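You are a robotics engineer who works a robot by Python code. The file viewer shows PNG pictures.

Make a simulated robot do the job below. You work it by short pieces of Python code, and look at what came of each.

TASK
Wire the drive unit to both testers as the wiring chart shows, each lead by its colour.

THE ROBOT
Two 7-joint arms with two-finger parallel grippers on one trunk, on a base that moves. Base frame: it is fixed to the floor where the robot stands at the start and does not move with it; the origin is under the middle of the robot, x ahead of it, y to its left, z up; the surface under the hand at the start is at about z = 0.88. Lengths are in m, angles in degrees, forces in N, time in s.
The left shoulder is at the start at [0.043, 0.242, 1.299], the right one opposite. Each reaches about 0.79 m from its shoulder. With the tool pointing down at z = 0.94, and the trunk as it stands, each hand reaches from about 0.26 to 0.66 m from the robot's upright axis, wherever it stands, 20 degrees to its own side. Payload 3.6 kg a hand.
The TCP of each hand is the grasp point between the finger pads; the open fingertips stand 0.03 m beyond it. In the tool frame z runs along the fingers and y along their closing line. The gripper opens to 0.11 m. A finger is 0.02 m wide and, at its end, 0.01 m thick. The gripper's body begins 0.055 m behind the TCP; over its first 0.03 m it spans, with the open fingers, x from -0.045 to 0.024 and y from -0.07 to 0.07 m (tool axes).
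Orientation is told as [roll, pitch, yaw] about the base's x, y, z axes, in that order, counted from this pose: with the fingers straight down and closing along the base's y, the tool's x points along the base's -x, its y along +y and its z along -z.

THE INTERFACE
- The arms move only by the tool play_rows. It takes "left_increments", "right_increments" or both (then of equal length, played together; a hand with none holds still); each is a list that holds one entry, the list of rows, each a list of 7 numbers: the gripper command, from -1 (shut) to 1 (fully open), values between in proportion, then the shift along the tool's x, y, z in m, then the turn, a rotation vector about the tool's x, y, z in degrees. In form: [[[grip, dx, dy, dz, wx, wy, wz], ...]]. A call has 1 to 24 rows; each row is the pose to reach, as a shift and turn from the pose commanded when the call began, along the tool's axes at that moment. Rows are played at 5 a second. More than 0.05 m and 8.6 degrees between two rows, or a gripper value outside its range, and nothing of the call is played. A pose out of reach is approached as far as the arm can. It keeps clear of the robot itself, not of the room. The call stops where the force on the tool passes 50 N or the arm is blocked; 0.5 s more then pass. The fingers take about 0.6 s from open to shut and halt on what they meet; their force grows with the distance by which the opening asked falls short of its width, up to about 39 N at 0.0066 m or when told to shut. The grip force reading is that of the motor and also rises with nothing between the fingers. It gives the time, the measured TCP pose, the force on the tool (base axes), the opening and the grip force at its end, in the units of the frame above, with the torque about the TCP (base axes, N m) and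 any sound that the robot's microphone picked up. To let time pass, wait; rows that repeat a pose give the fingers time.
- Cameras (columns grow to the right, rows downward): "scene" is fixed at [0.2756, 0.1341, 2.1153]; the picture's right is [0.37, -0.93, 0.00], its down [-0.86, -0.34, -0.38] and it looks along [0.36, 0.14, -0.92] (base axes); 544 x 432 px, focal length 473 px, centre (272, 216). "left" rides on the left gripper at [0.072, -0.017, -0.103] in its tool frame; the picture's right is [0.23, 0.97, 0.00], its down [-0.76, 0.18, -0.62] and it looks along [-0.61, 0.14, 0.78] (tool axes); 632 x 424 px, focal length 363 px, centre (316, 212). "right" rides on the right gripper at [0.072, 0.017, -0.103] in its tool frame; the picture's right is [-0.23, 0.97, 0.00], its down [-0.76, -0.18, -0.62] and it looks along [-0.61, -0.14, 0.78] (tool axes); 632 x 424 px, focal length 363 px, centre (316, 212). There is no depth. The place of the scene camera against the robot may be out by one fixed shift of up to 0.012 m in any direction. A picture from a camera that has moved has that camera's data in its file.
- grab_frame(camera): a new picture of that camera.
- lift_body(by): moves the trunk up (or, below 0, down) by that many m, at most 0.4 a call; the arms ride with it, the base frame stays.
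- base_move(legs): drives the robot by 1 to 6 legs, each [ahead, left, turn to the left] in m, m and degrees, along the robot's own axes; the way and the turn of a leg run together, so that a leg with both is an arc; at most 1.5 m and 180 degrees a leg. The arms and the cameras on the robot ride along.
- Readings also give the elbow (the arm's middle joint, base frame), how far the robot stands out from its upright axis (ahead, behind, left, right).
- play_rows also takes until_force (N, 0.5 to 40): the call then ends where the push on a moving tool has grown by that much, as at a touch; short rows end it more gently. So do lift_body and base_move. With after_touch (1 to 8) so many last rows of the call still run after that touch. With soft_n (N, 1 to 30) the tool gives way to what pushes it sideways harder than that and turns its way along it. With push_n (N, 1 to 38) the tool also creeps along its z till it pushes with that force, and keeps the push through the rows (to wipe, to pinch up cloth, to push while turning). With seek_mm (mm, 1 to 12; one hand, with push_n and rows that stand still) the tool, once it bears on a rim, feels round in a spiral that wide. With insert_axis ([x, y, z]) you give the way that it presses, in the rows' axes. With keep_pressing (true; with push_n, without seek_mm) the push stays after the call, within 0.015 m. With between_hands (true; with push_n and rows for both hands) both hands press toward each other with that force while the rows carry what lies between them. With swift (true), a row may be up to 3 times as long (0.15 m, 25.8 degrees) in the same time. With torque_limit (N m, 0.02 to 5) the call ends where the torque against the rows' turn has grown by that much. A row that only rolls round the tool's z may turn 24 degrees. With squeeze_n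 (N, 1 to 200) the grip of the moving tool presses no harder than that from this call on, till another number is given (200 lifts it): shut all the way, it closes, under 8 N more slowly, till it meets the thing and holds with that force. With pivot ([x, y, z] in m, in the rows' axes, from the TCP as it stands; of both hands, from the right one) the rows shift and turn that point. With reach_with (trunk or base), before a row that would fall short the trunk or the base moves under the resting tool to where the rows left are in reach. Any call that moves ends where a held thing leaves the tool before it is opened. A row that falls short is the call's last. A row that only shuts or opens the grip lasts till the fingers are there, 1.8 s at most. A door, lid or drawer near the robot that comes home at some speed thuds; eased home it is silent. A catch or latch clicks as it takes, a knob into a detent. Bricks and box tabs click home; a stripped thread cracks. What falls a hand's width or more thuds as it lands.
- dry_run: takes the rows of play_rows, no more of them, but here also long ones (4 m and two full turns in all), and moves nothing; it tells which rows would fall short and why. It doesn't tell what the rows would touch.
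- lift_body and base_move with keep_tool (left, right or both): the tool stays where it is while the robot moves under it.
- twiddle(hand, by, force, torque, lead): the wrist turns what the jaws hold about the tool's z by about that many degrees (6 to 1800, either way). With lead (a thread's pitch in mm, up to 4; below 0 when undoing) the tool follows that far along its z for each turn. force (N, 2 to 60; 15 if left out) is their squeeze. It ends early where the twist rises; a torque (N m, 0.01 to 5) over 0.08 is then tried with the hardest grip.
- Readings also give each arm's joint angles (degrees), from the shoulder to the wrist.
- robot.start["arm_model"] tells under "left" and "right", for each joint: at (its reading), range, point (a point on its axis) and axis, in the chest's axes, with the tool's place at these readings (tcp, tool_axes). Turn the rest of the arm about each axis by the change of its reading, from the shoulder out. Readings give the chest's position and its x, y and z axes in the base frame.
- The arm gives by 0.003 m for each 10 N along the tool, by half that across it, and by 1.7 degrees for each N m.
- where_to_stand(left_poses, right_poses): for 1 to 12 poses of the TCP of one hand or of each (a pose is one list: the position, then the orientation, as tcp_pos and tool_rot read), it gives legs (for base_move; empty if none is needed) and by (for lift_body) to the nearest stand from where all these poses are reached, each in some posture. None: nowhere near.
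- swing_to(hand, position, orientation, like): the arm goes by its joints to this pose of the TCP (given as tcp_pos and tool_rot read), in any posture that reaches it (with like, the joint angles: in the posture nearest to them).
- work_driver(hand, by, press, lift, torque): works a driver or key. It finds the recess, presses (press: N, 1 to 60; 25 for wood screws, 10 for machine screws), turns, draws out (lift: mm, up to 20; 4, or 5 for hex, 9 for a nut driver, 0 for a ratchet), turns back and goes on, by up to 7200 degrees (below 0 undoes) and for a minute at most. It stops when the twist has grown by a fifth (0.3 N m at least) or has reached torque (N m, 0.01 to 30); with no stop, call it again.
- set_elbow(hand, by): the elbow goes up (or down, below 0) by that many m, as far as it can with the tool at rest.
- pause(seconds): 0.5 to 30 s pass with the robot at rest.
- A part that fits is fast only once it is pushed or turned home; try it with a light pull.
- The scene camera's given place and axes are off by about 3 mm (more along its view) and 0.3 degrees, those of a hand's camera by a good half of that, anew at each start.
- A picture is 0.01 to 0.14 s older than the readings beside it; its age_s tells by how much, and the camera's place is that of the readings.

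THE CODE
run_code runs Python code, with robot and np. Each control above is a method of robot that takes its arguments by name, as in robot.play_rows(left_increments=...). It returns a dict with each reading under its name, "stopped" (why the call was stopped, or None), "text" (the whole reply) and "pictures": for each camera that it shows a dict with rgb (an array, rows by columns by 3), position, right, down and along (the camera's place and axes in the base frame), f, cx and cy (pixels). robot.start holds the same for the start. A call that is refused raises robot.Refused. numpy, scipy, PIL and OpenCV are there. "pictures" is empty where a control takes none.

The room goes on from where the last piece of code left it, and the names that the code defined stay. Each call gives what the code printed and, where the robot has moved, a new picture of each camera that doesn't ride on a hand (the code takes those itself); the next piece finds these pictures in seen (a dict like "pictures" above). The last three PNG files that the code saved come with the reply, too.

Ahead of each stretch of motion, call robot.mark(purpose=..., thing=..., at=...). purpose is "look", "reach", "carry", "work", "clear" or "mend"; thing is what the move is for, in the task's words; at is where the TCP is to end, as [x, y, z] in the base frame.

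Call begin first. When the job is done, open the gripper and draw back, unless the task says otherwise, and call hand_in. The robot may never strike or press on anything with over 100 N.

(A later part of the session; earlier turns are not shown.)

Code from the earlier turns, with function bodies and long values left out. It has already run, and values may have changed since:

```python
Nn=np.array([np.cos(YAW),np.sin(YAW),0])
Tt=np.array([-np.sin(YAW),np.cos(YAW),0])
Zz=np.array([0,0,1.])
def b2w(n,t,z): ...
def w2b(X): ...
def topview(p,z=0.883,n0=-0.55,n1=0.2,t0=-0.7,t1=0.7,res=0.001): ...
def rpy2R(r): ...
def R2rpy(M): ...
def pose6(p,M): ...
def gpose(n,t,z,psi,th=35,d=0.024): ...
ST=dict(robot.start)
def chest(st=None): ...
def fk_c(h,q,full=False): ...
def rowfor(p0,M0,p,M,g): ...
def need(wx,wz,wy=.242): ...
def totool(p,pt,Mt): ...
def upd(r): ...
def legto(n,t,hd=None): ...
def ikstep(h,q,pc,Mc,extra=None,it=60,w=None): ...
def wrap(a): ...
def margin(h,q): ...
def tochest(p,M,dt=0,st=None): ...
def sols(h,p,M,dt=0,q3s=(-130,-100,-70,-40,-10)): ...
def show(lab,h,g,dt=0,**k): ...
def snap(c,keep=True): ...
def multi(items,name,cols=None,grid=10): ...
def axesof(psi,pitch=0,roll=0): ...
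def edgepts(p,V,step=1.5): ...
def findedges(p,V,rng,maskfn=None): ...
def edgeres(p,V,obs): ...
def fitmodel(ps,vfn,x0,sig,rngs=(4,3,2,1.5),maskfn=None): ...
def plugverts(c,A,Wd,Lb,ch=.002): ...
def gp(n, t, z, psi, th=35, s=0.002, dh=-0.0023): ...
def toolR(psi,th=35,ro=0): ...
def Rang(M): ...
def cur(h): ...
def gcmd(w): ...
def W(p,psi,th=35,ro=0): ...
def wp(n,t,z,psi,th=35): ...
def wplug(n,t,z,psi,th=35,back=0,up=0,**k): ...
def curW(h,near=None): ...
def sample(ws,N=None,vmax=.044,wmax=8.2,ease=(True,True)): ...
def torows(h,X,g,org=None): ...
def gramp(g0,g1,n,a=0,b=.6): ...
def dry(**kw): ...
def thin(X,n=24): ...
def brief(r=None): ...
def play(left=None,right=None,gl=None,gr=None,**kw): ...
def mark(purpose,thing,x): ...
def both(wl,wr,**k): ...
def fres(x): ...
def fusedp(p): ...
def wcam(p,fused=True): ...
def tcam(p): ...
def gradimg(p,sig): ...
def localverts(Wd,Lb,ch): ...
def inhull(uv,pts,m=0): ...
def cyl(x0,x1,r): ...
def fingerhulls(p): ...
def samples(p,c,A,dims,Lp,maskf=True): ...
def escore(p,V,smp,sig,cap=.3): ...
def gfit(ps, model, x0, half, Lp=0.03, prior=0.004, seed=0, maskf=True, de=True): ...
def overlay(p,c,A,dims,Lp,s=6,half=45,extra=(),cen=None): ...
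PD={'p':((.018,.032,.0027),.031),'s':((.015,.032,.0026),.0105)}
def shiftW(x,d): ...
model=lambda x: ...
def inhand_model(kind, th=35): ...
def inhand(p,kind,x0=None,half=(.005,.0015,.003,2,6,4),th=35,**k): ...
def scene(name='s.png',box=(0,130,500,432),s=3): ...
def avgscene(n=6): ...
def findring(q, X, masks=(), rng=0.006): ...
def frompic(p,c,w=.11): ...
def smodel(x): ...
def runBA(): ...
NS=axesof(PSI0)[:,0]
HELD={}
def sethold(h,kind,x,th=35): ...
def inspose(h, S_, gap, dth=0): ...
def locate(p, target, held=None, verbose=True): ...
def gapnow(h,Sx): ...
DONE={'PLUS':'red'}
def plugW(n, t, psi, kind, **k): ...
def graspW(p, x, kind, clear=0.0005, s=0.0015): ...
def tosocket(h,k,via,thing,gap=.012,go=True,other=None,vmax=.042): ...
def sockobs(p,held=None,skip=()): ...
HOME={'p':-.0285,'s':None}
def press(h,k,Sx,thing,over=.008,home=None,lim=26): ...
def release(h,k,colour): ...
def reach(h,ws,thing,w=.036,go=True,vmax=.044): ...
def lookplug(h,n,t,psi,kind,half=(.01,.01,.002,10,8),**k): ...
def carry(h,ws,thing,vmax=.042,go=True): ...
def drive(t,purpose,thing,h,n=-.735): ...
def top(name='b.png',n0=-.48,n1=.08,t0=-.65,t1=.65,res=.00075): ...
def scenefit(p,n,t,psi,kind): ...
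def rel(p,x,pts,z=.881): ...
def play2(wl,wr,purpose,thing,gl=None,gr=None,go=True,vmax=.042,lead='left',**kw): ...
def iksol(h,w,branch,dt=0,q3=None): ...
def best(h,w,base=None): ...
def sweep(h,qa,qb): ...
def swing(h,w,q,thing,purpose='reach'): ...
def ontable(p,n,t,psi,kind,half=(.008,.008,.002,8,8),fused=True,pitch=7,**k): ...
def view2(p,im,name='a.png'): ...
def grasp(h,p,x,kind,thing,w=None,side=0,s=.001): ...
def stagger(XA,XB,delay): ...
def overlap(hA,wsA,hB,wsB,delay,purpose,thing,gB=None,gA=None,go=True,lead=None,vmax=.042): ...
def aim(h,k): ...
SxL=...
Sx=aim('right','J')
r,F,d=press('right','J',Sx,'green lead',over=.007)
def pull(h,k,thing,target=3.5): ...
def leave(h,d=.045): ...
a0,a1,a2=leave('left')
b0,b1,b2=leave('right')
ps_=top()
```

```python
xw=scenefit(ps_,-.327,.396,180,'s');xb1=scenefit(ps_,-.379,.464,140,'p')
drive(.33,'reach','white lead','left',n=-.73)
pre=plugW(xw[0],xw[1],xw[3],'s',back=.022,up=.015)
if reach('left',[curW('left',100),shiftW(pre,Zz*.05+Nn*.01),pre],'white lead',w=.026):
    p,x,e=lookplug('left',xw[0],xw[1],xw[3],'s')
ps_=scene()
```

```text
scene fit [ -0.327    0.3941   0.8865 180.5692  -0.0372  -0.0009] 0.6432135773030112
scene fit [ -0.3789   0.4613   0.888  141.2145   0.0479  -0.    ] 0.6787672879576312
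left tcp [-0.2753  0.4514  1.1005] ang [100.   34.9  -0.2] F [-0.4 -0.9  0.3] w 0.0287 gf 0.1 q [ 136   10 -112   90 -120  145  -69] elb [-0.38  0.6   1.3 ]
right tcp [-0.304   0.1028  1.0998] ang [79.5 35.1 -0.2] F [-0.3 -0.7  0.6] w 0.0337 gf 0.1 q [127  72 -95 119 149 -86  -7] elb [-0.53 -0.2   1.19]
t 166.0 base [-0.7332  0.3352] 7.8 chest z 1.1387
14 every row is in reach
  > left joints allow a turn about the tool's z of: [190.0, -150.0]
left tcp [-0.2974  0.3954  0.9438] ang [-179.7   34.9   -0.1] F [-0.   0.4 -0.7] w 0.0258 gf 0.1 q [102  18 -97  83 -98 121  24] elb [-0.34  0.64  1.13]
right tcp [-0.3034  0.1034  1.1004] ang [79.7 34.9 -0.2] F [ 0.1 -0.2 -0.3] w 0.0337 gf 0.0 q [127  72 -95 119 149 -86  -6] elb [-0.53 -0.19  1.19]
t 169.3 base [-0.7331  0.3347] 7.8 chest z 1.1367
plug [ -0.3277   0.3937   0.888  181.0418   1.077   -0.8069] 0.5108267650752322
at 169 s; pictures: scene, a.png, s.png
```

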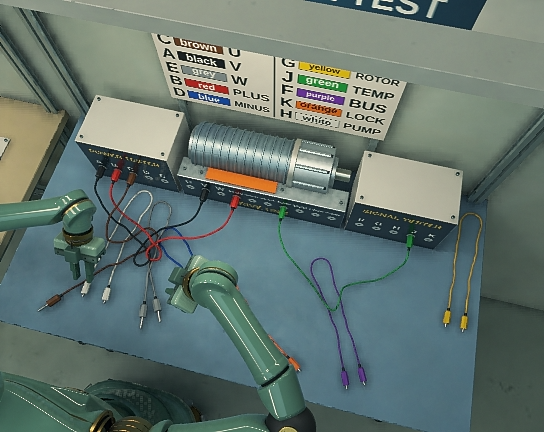

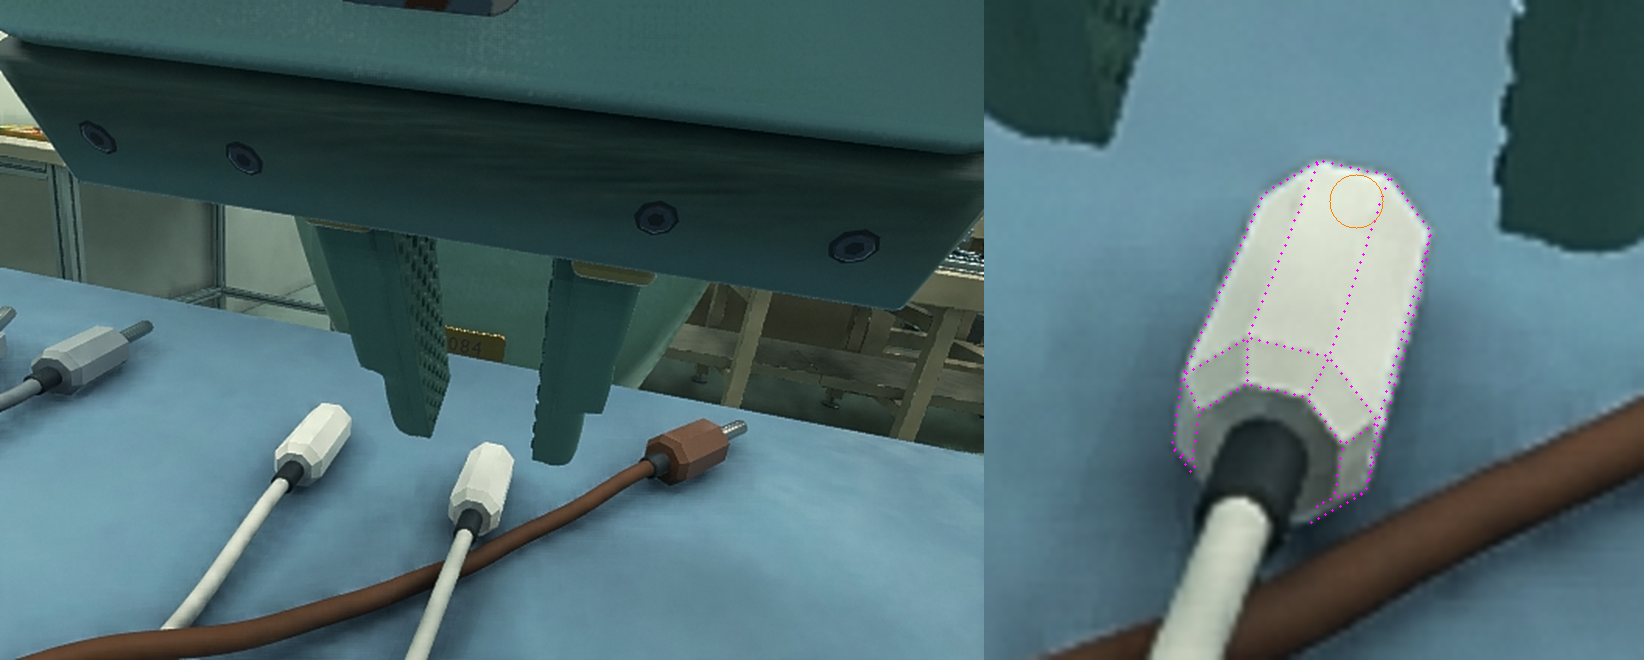

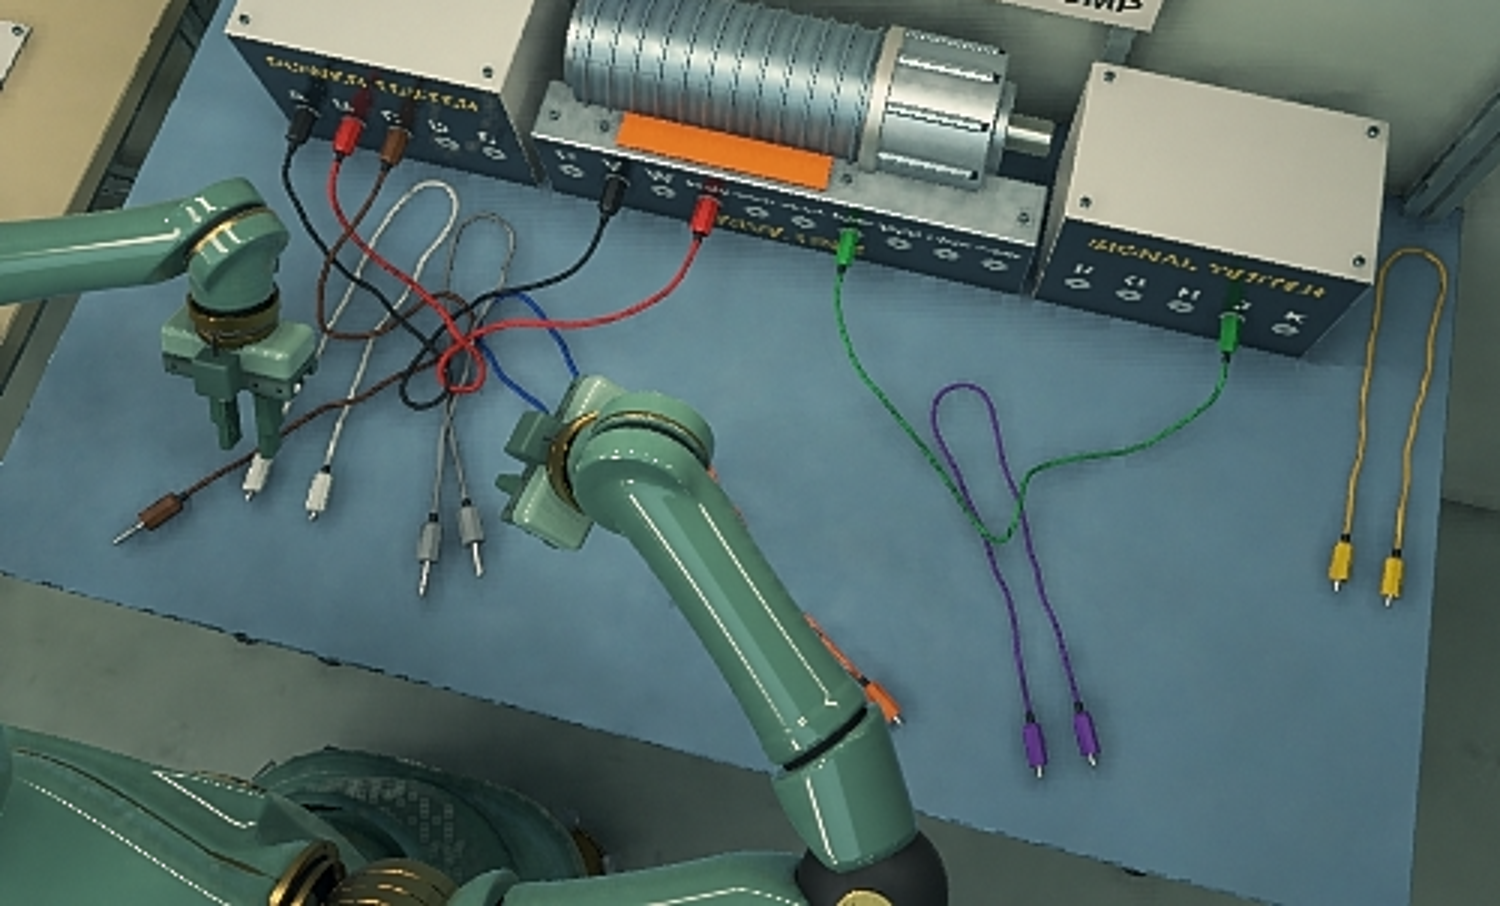

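```python
p,x,e=lookplug('left',-0.3277,0.3937,181,'s')
print(x,e)
print(rel(p,x,[(490,552),(530,528),(570,508),(610,485)]))
ps_=top()
```

```text
plug [ -0.3279   0.3937   0.8879 181.0094   1.1048  -0.7477] 0.5106261630752611
[ -0.3279   0.3937   0.8879 181.0094   1.1048  -0.7477] 0.5106261630752611
[[-0.0193 -0.0068]
 [-0.0046 -0.0166]
 [ 0.0103 -0.0281]
 [ 0.0297 -0.0416]]
at 169 s; pictures: a.png, b.png
```

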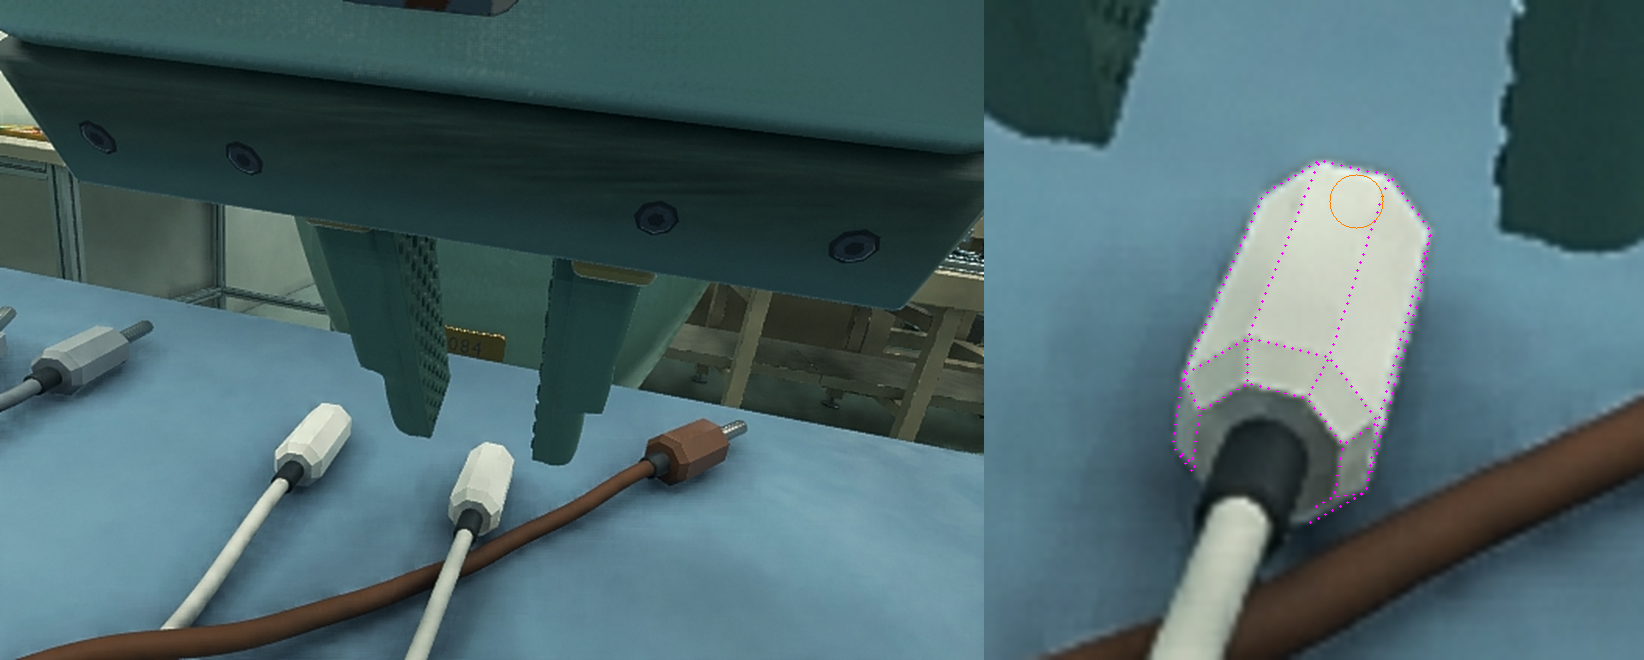

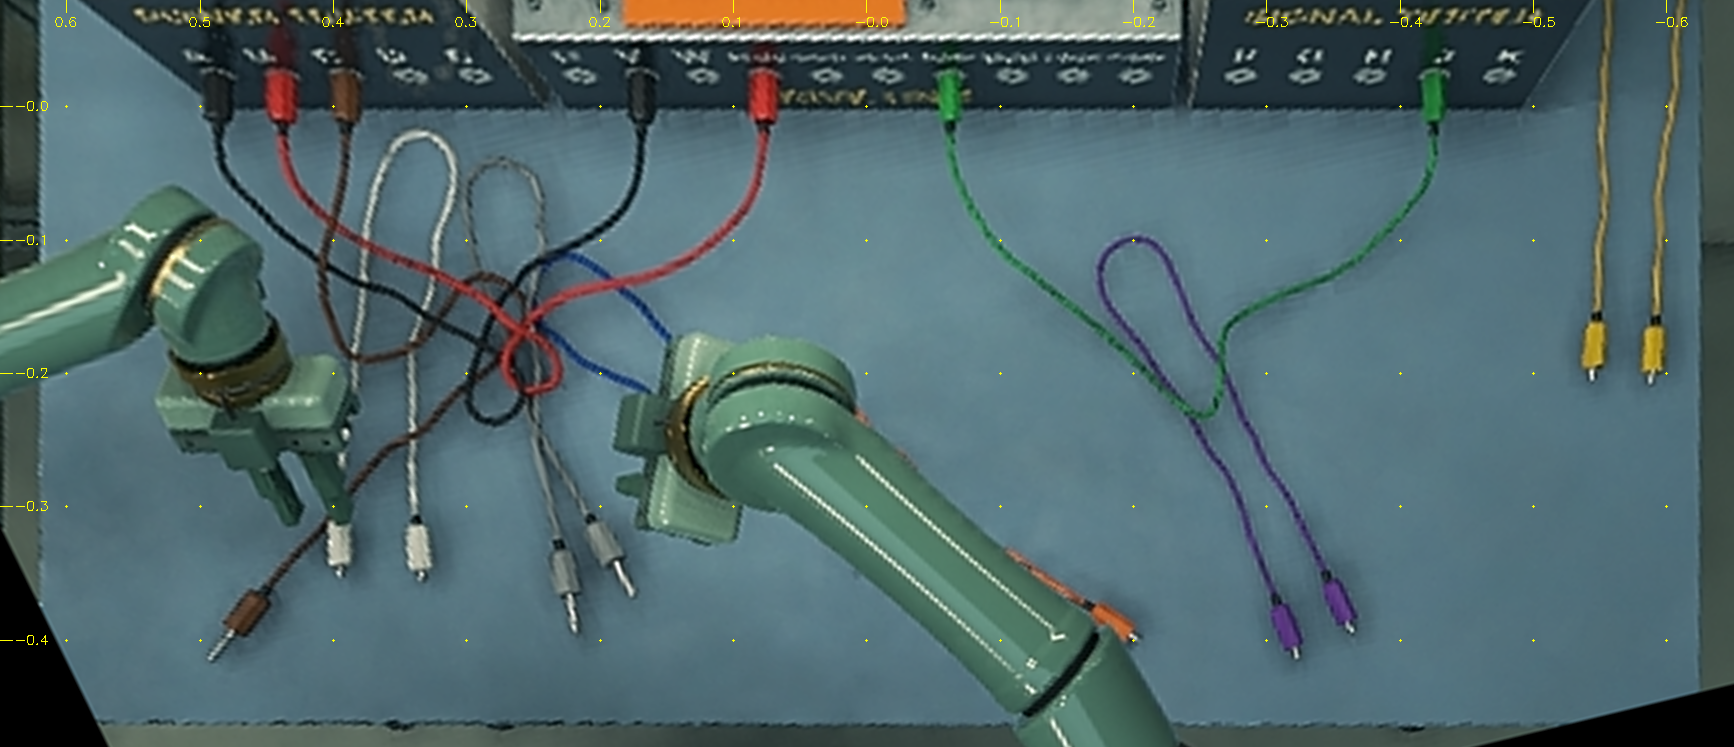

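```python
ok=grasp('left',p,x,'s','white lead',w=.021,side=.001,s=.006);print(ok)
```

```text
down: F [ 0.3 -0.6  1.5] z 0.9111 above aim 0.0006 stopped in row 10 (l
  > left joints allow a turn about the tool's z of: [200.0, -170.0]
left tcp [-0.317   0.3927  0.9109] ang [-178.7   35.     0. ] F [-0.1 -0.7  1.6] w 0.014 gf 38.8 q [  96   19  -95   87 -101  117   30] elb [-0.34  0.65  1.1 ]
right tcp [-0.3036  0.1032  1.1004] ang [79.6 35.1 -0.2] F [ 0.2  0.3 -0.1] w 0.0337 gf 0.2 q [127  72 -95 119 149 -86  -7] elb [-0.53 -0.2   1.19]
t 173.4 base [-0.7331  0.3347] 7.8 chest z 1.1371
in hand [-0.0058 -0.0002  0.0022  0.6202 -0.0791 -0.0761] 0.4796781995471309
True
at 173 s; pictures: scene, a.png
```

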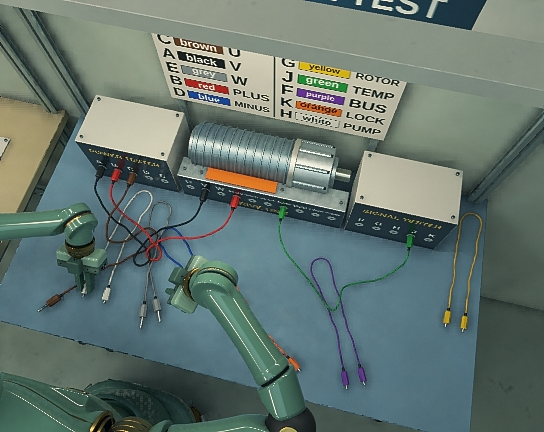

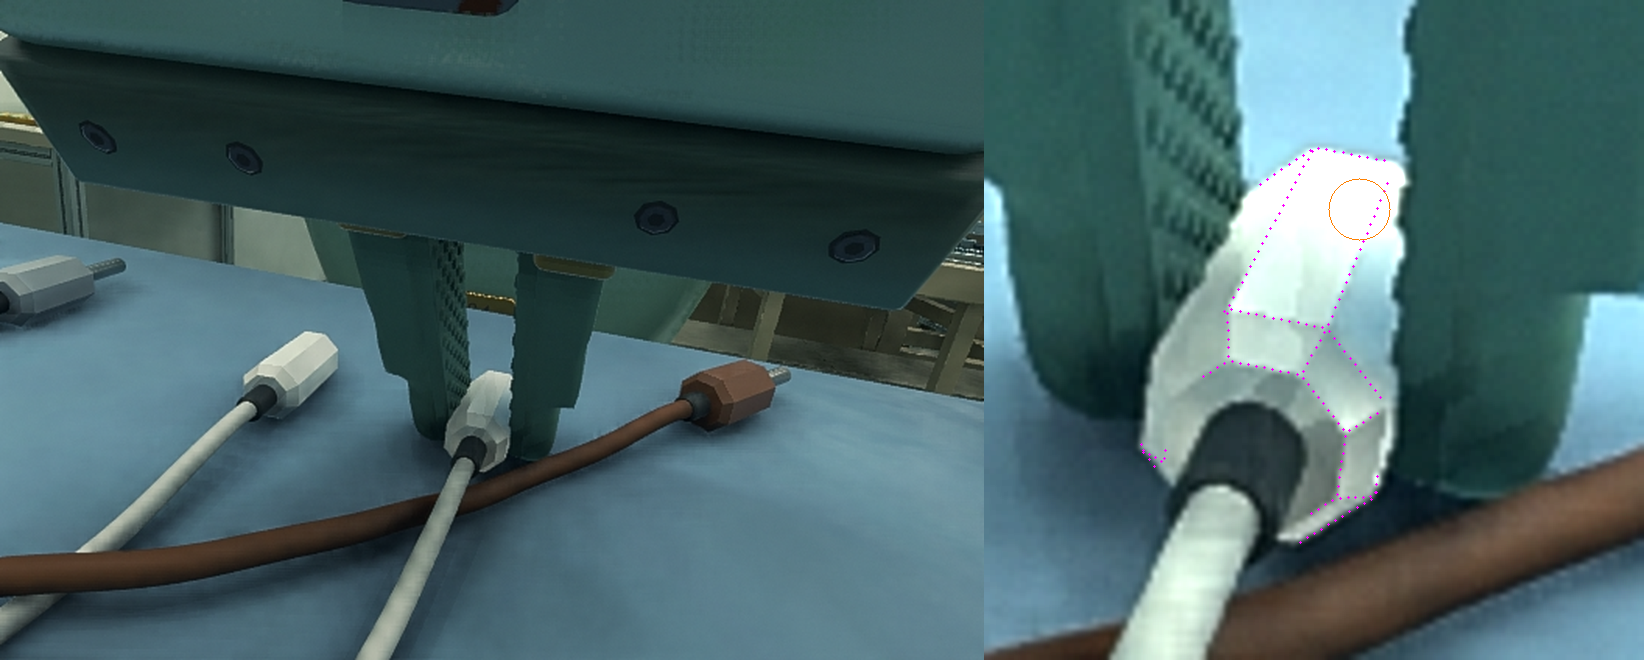

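```python
cl=curW('left',180);cr=curW('right',80)
wl=[cl,shiftW(cl,Zz*.03+Tt*.005),wplug(-.30,.47,.955,181),wplug(-.28,.575,.965,180)]
pre=plugW(-.379,.461,141,'p',back=.04)
wr=[cr,wp(-.315,.26,1.05,112),shiftW(plugW(-.379,.461,139,'p',back=.085),Zz*.015),pre]
print(best('left',wl[-1]));print(best('right',pre))
overlap('left',wl,'right',wr,2,'reach','brown lead',gB=.034,go=False)
```

```text
+  26 [ 121   36 -120   83  -94  127   -5] | - -12 [ 121   36 -120   83  176 -127  -95]
+  29 [ 96   6 -90  89 -89  86  91] | -  26 [  80    4  -70   89  132 -108  -24]
14 every row is in reach
at 173 s; pictures: scene
```

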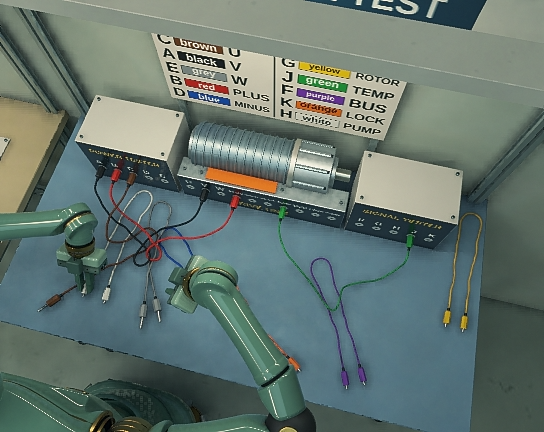

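```python
ok=overlap('left',wl,'right',wr,2,'reach','brown lead',gB=.034)
p,x,e=lookplug('right',-.379,.461,141,'p')
ps_=top()
```

```text
14 every row is in reach
  > left joints allow a turn about the tool's z of: [160.0, -190.0]
  > right joints allow a turn about the tool's z of: [230.0, -180.0]
left tcp [-0.2658  0.5761  0.9851] ang [-180.    35.2    0.4] F [ 0.6 -0.4  0.2] w 0.014 gf 38.9 q [ 114   38 -110   83 -104  134   -6] elb [-0.38  0.75  1.19]
right tcp [-0.3469  0.4391  0.9423] ang [140.8  34.8   0. ] F [0.2 0.6 0.4] w 0.0337 gf 0.1 q [ 99   6 -94  88 143 -82 -42] elb [-0.33  0.09  1.12]
t 176.5 base [-0.7331  0.3347] 7.8 chest z 1.1397
plug [ -0.3816   0.4648   0.8875 141.5141  -0.9507   0.0082] 0.5835117689848921
at 177 s; pictures: scene, a.png, b.png
```

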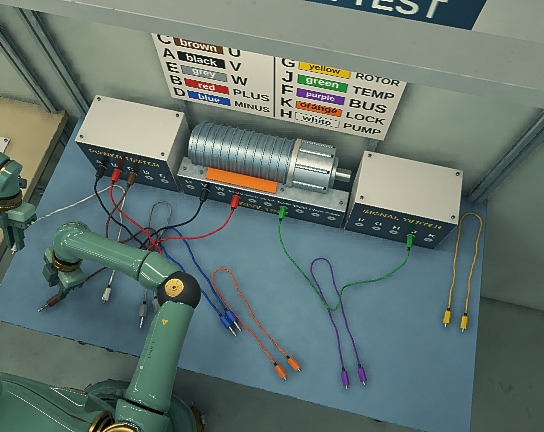

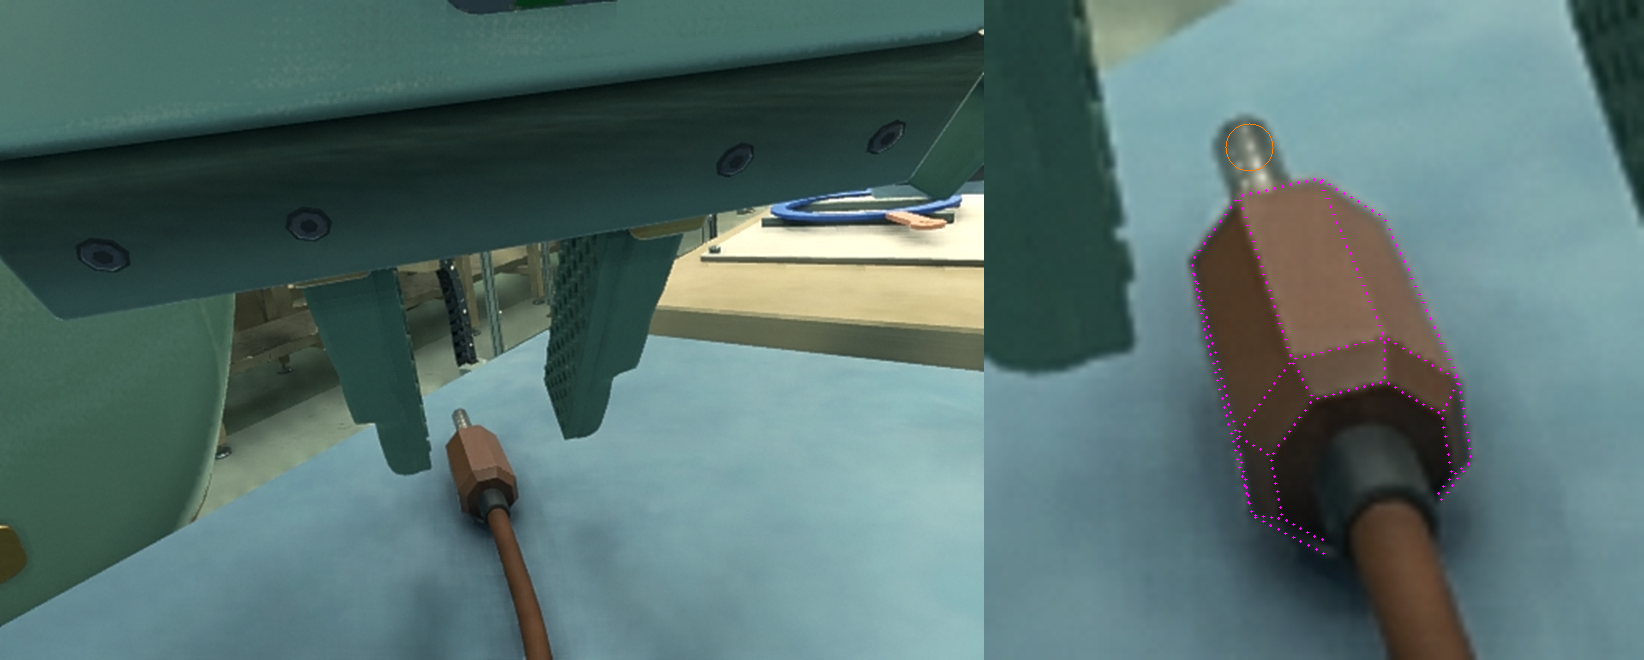

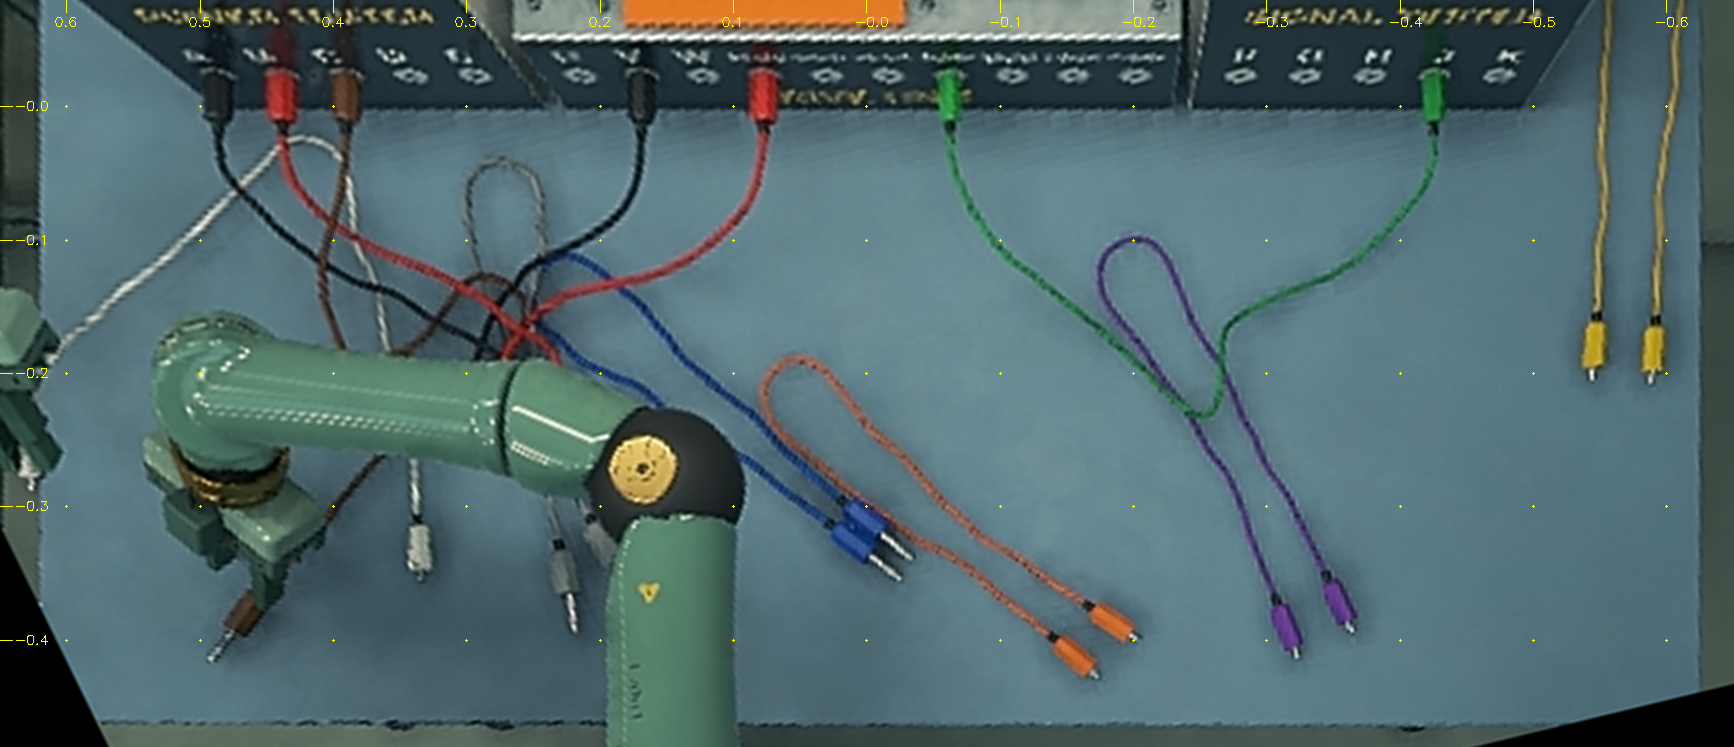

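```python
ok=grasp('right',p,x,'p','brown lead');print(ok)
c0=curW('right',141)
via=[c0,shiftW(c0,Zz*.05),wplug(-.30,.33,1.0,100),wplug(-.19,.23,1.0,45)]
X=tosocket('right','U',via,'brown lead',go=False)
```

```text
down: F [-0.6 -0.5  1.8] z 0.9105 above aim 0.0008 stopped in row 10 (r
  > right joints allow a turn about the tool's z of: [240.0, -180.0]
left tcp [-0.2658  0.5762  0.985 ] ang [-180.    35.2    0.4] F [ 0.6 -0.8  0.3] w 0.014 gf 38.8 q [ 114   38 -110   84 -104  134   -6] elb [-0.39  0.75  1.19]
right tcp [-0.37    0.4522  0.911 ] ang [141.8  35.2   0. ] F [ 0.7  0.3 -0.4] w 0.0167 gf 38.9 q [ 96   4 -97  90 138 -76 -43] elb [-0.33  0.1   1.1 ]
t 180.2 base [-0.7331  0.3347] 7.8 chest z 1.138
in hand [-0.0031  0.0001  0.0025  0.0373 -0.4646 -1.4001] 0.510958969520116
True
22 every row is in reach
at 180 s; pictures: scene, a.png
```

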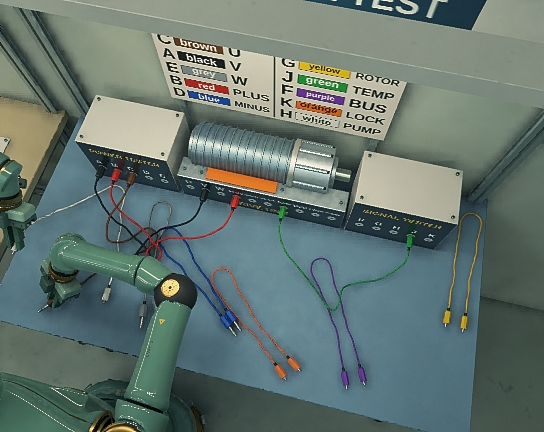

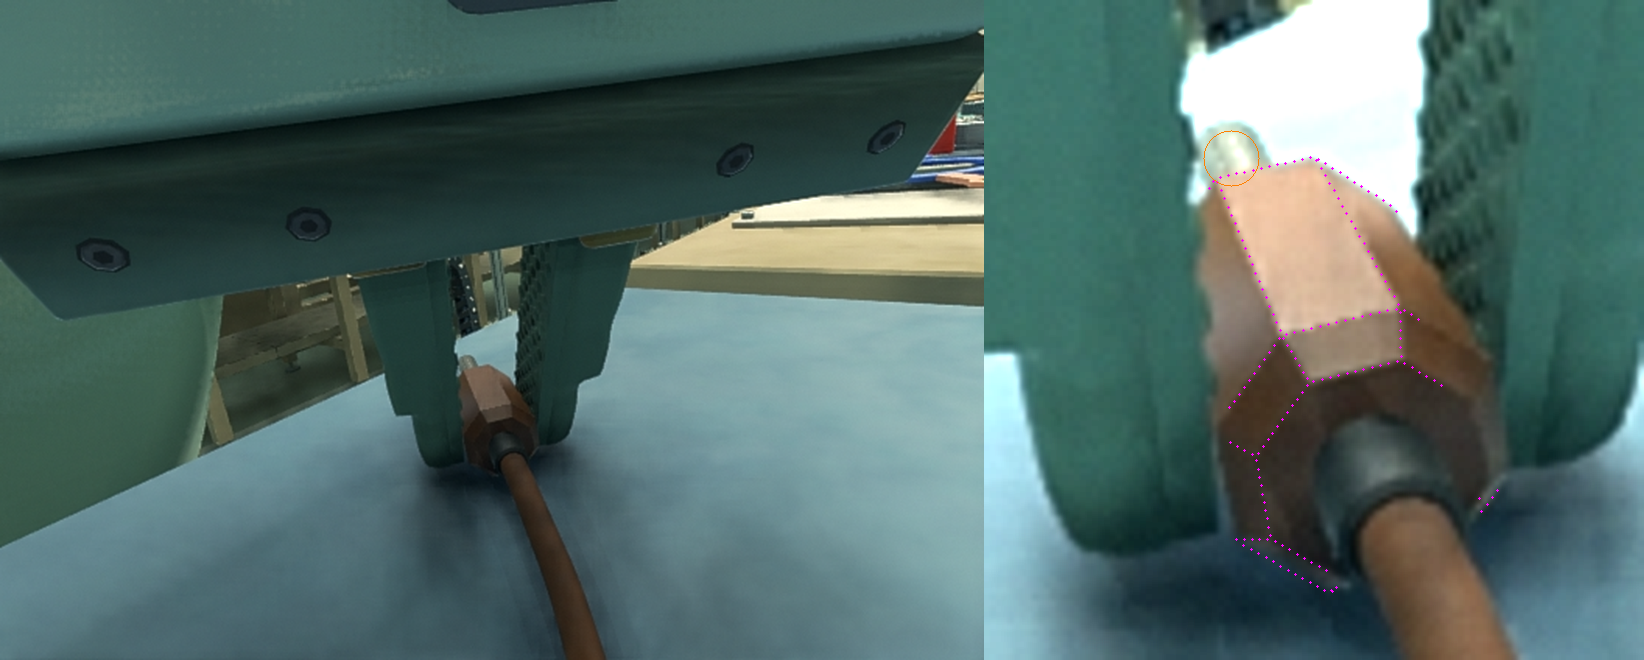

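```python
via=[c0,shiftW(c0,Zz*.05),wplug(-.30,.33,.985,100),wplug(-.19,.23,.985,45)]
X=tosocket('right','U',via,'brown lead')
Sx=aim('right','U')
```

```text
22 every row is in reach
  > right joints allow a turn about the tool's z of: [80.0, -260.0]
left tcp [-0.2658  0.5762  0.985 ] ang [-180.    35.2    0.4] F [ 0.6 -0.7  0.5] w 0.014 gf 38.2 q [ 114   38 -110   83 -104  134   -6] elb [-0.39  0.75  1.18]
right tcp [-0.0755  0.1989  0.9634] ang [-0.4 35.4 -0.2] F [ 0.4 -0.5  0.3] w 0.0167 gf 38.9 q [ 119   24 -120   89   88  -64   92] elb [-0.36 -0.01  1.21]
t 185.1 base [-0.7331  0.3347] 7.8 chest z 1.1395
in hand [-0.0035 -0.      0.0026  0.1608 -0.6344 -2.2325] 0.5193235033729166
rings ['D', 'E', 'U', 'W', 'MINUS', 'ROTOR'] shift [-0.0007 -0.0005  0.0011] rms 0.49
tip offset [0.0124 0.0011 0.0002]
at 185 s; pictures: scene, r.png
```

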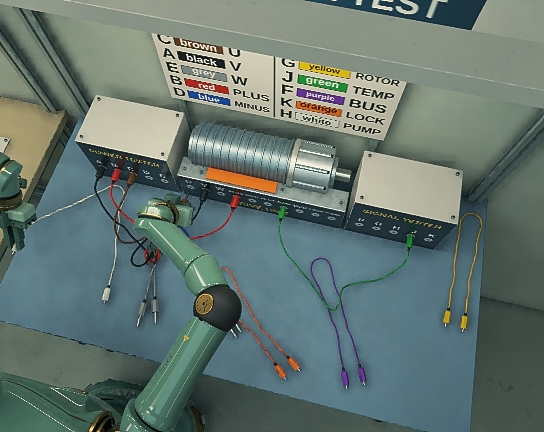

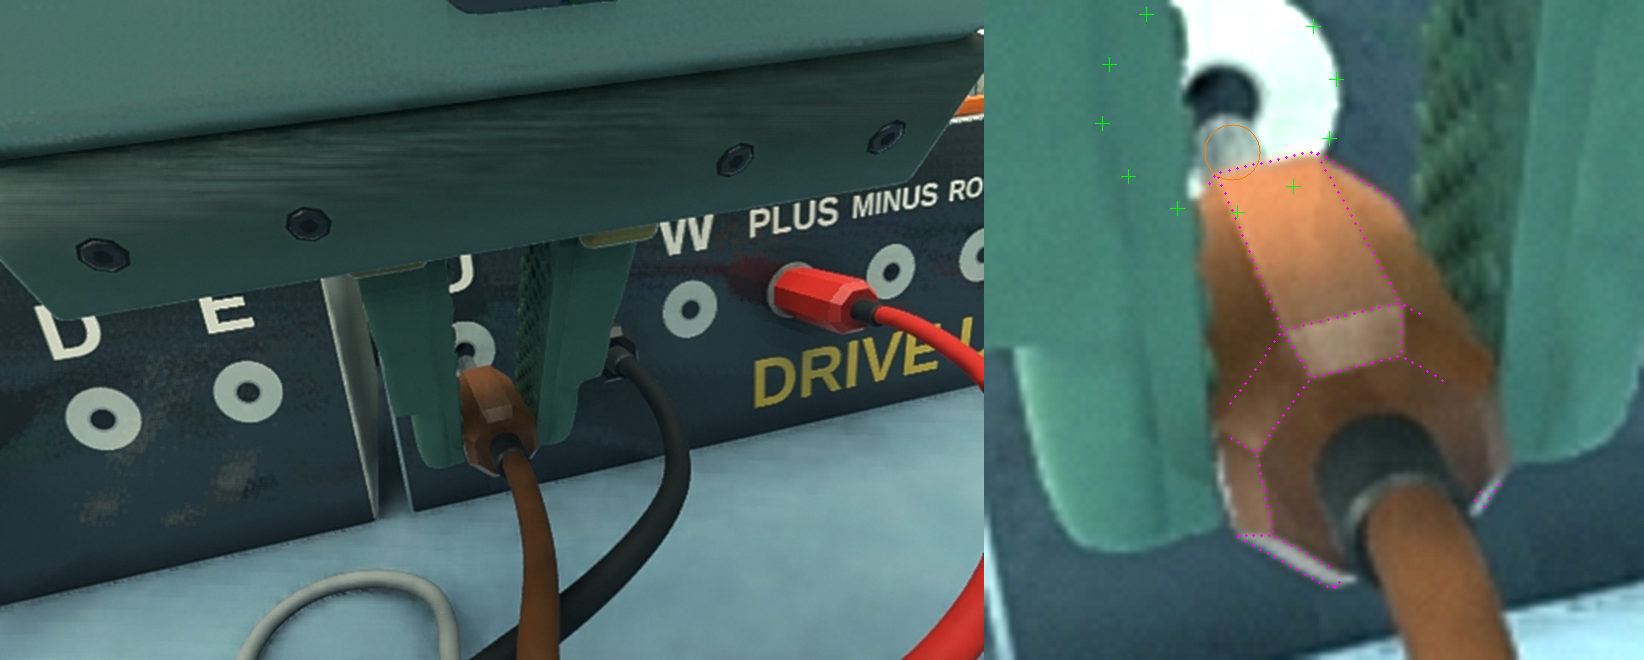

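```python
r,F,d=press('right','U',Sx,'brown lead',over=.007)
if d<-.025: print(pull('right','U','brown lead'))
ps_=top();xw1=scenefit(ps_,-.33,.336,180,'s')
```

```text
press: None ['heard: snap'] F [-15.1   0.7   4.3] T [0.04, 0.02, -0.03] tip [-0.0289  0.     -0.0004]
pull: F [2.1 2.6 4.3] [] tip [-0.0287 -0.0001  0.0005] ['D', 'E', 'W']
(np.float64(2.0728033394793353), np.float64(-0.02871428005637906))
scene fit [ -0.3311   0.3348   0.8865 184.6106  -0.0781  -0.0012] 0.6150987744440064
at 190 s; pictures: scene, a.png, b.png
```

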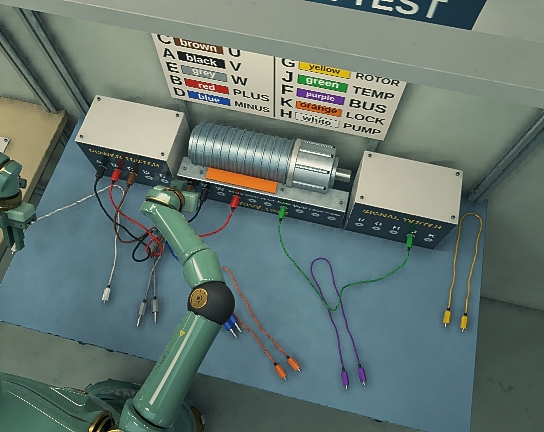

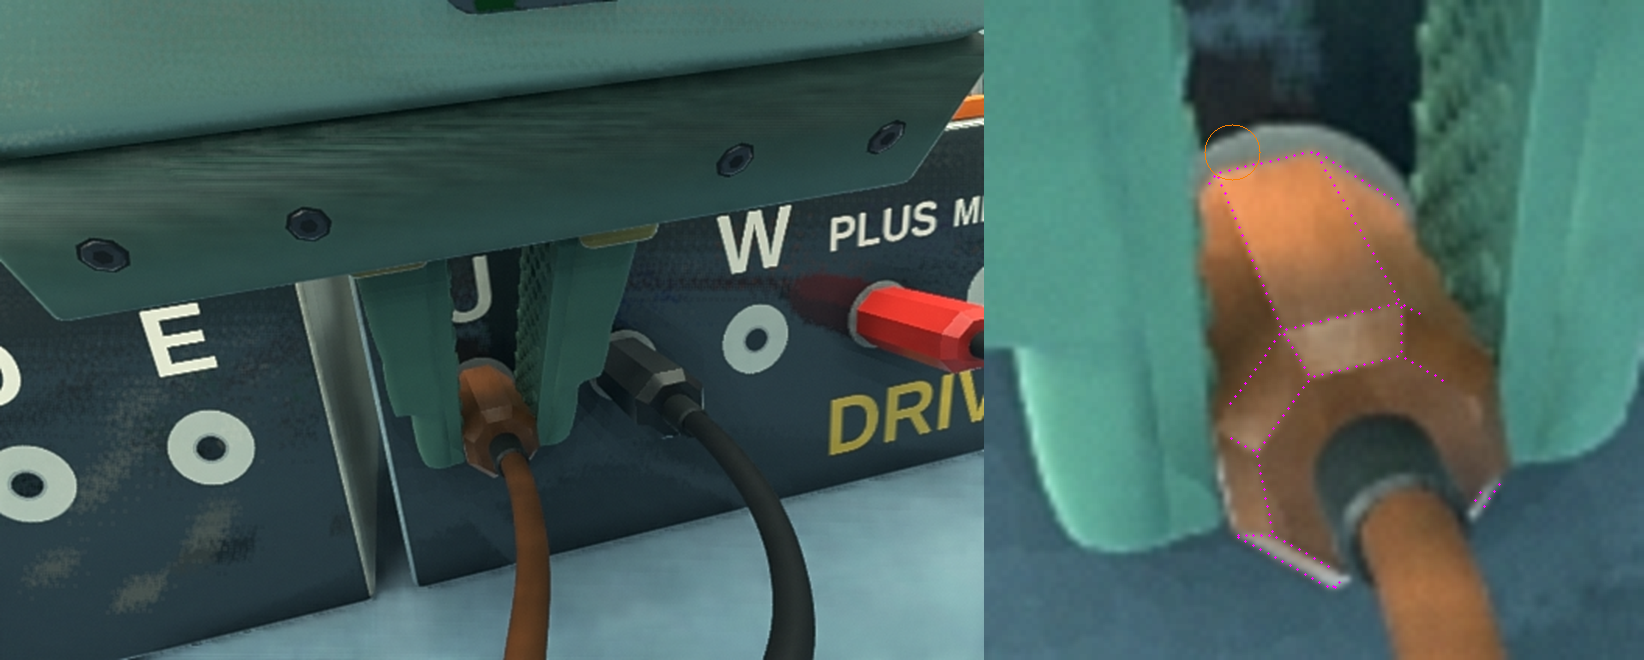

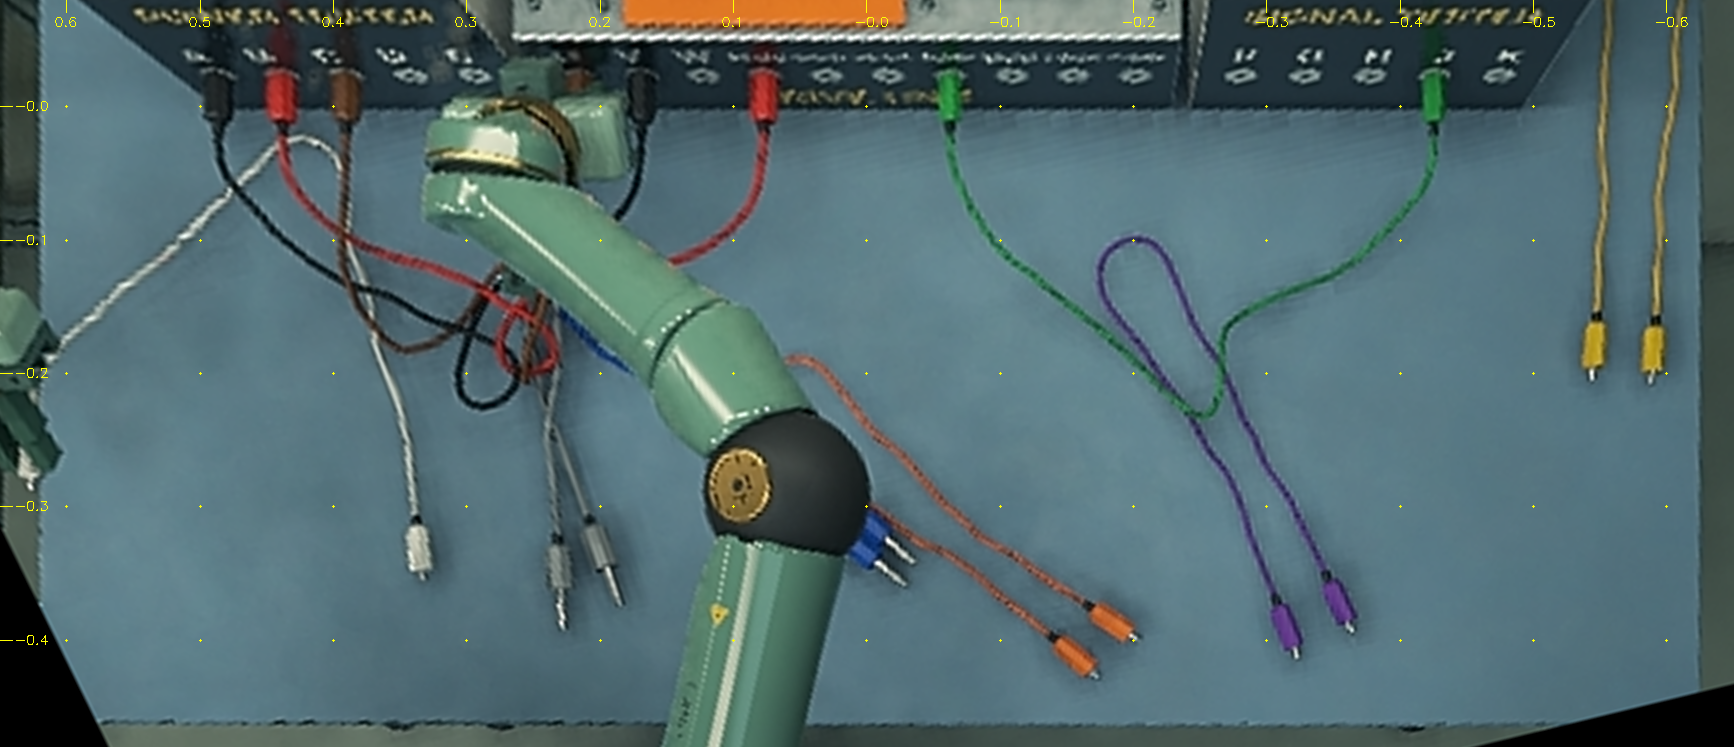

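```python
for b in (0,.04):
    print(best('right',plugW(-.331,.335,183,'s',back=b)))
l0,l1,l2=leave('right')
pre=plugW(-.331,.335,182,'s',back=.022,up=.015)
ws=[l0,l1,l2,wp(-.17,.21,1.02,45),wp(-.25,.26,1.03,110),shiftW(plugW(-.331,.33,168,'s',back=.05),Zz*.035),pre]
reach('right',ws,'white lead',w=.03,go=False)
print(dry(right=[plugW(-.331,.335,90,'s',up=.08),plugW(-.331,.335,183,'s',up=.02),plugW(-.331,.335,185,'s'),plugW(-.331,.335,190,'s'),plugW(-.42,.335,185,'s',up=.02)]))
```

```text
+  30 [  92    7  -90   77 -110  125   25] | -   6 [  92    7  -90   77  158 -125  -67]
+  28 [  97    5  -90   70 -110  131   18] | -   0 [  97    5  -90   70  165 -131  -67]
26 right hand would fall short: row 21, 22, 23, 24 (row 21: joint 5 at its end (1 is at the shoulder); short by 0.008 m and 4.0 degrees; another posture of the arm reaches the last pose; with reach_with the robot looks for a place from which the rows are in reach)
right hand would fall short: row 2, 3, 4, 5 (row 2: joint 2, 7 at its end (1 is at the shoulder); short by 0.029 m and 117.0 degrees; another posture of the arm reaches the last pose; with reach_with the robot looks for a place from which the rows are in reach)
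at 190 s; pictures: scene
```

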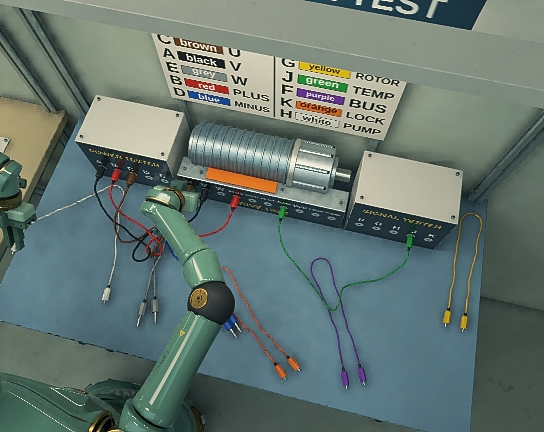

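```python
wA=wp(-.20,.17,1.07,0)
qa=iksol('right',wA,'-',q3=(-120,));print(qa)
for wB in (plugW(-.331,.335,-176,'s',back=.03,up=.05),plugW(-.331,.335,-176,'s',back=.03,up=.09)):
    qb=iksol('right',wB,'+');print(np.round(qb))
    sweep('right',qa,qb);print()
qa2=iksol('right',shiftW(l2,Zz*.02-NS*.02),'-',q3=(-120,));sweep('right',qa2,qb)
```

```text
[ 141.3758   38.4735 -119.9999  119.4206  101.4378  -76.4547  103.6425]
[105.   5. -95.  72. -99. 128.  19.]
0.00 tip [-0.18  0.17  1.05] max n -0.18 min z 1.05 t 0.10..0.24 elb [-0.43 -0.08  1.29]
0.12 tip [-0.13  0.27  1.09] max n -0.13 min z 1.09 t 0.17..0.30 elb [-0.41 -0.06  1.28]
0.25 tip [-0.13  0.36  1.14] max n -0.13 min z 1.11 t 0.21..0.36 elb [-0.39 -0.04  1.27]
0.38 tip [-0.17  0.44  1.16] max n -0.14 min z 1.11 t 0.24..0.44 elb [-0.38 -0.02  1.26]
0.50 tip [-0.24  0.47  1.14] max n -0.18 min z 1.11 t 0.26..0.47 elb [-0.36  0.    1.24]
0.62 tip [-0.29  0.47  1.09] max n -0.19 min z 1.09 t 0.28..0.47 elb [-0.35  0.02  1.22]
0.75 tip [-0.32  0.43  1.03] max n -0.18 min z 1.03 t 0.30..0.44 elb [-0.34  0.05  1.2 ]
0.88 tip [-0.32  0.38  0.99] max n -0.18 min z 0.99 t 0.29..0.43 elb [-0.33  0.07  1.18]
1.00 tip [-0.31  0.34  0.96] max n -0.17 min z 0.96 t 0.27..0.41 elb [-0.33  0.09  1.16]

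[110.   5. -95.  72. -97. 132.  17.]
0.00 tip [-0.18  0.17  1.05] max n -0.18 min z 1.05 t 0.10..0.24 elb [-0.43 -0.08  1.29]
0.12 tip [-0.13  0.27  1.1 ] max n -0.13 min z 1.10 t 0.17..0.30 elb [-0.41 -0.06  1.29]
0.25 tip [-0.13  0.37  1.15] max n -0.13 min z 1.12 t 0.21..0.37 elb [-0.4  -0.04  1.28]
0.38 tip [-0.18  0.44  1.18] max n -0.14 min z 1.12 t 0.24..0.44 elb [-0.38 -0.02  1.27]
0.50 tip [-0.24  0.47  1.16] max n -0.18 min z 1.13 t 0.26..0.47 elb [-0.37  0.    1.25]
0.62 tip [-0.3   0.46  1.12] max n -0.19 min z 1.11 t 0.28..0.46 elb [-0.35  0.02  1.24]
0.75 tip [-0.32  0.43  1.06] max n -0.18 min z 1.06 t 0.30..0.44 elb [-0.34  0.05  1.22]
0.88 tip [-0.32  0.38  1.02] max n -0.18 min z 1.02 t 0.29..0.42 elb [-0.34  0.07  1.2 ]
1.00 tip [-0.31  0.34  1.  ] max n -0.17 min z 1.00 t 0.27..0.41 elb [-0.33  0.09  1.18]

0.00 tip [-0.07  0.2   1.01] max n -0.07 min z 1.01 t 0.13..0.27 elb [-0.38 -0.02  1.26]
0.12 tip [-0.03  0.29  1.06] max n -0.03 min z 1.06 t 0.20..0.33 elb [-0.37 -0.01  1.25]
0.25 tip [-0.04  0.39  1.12] max n -0.04 min z 1.08 t 0.24..0.39 elb [-0.36  0.01  1.24]
0.38 tip [-0.11  0.46  1.15] max n -0.08 min z 1.09 t 0.26..0.46 elb [-0.35  0.02  1.23]
0.50 tip [-0.19  0.49  1.14] max n -0.13 min z 1.10 t 0.28..0.49 elb [-0.35  0.04  1.22]
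0.62 tip [-0.26  0.48  1.09] max n -0.16 min z 1.09 t 0.29..0.48 elb [-0.34  0.05  1.21]
0.75 tip [-0.3   0.44  1.05] max n -0.17 min z 1.05 t 0.31..0.45 elb [-0.34  0.07  1.2 ]
0.88 tip [-0.32  0.38  1.01] max n -0.17 min z 1.01 t 0.30..0.43 elb [-0.33  0.08  1.19]
1.00 tip [-0.31  0.34  1.  ] max n -0.17 min z 1.00 t 0.27..0.41 elb [-0.33  0.09  1.18]
at 190 s; pictures: none, as the robot has not moved
```

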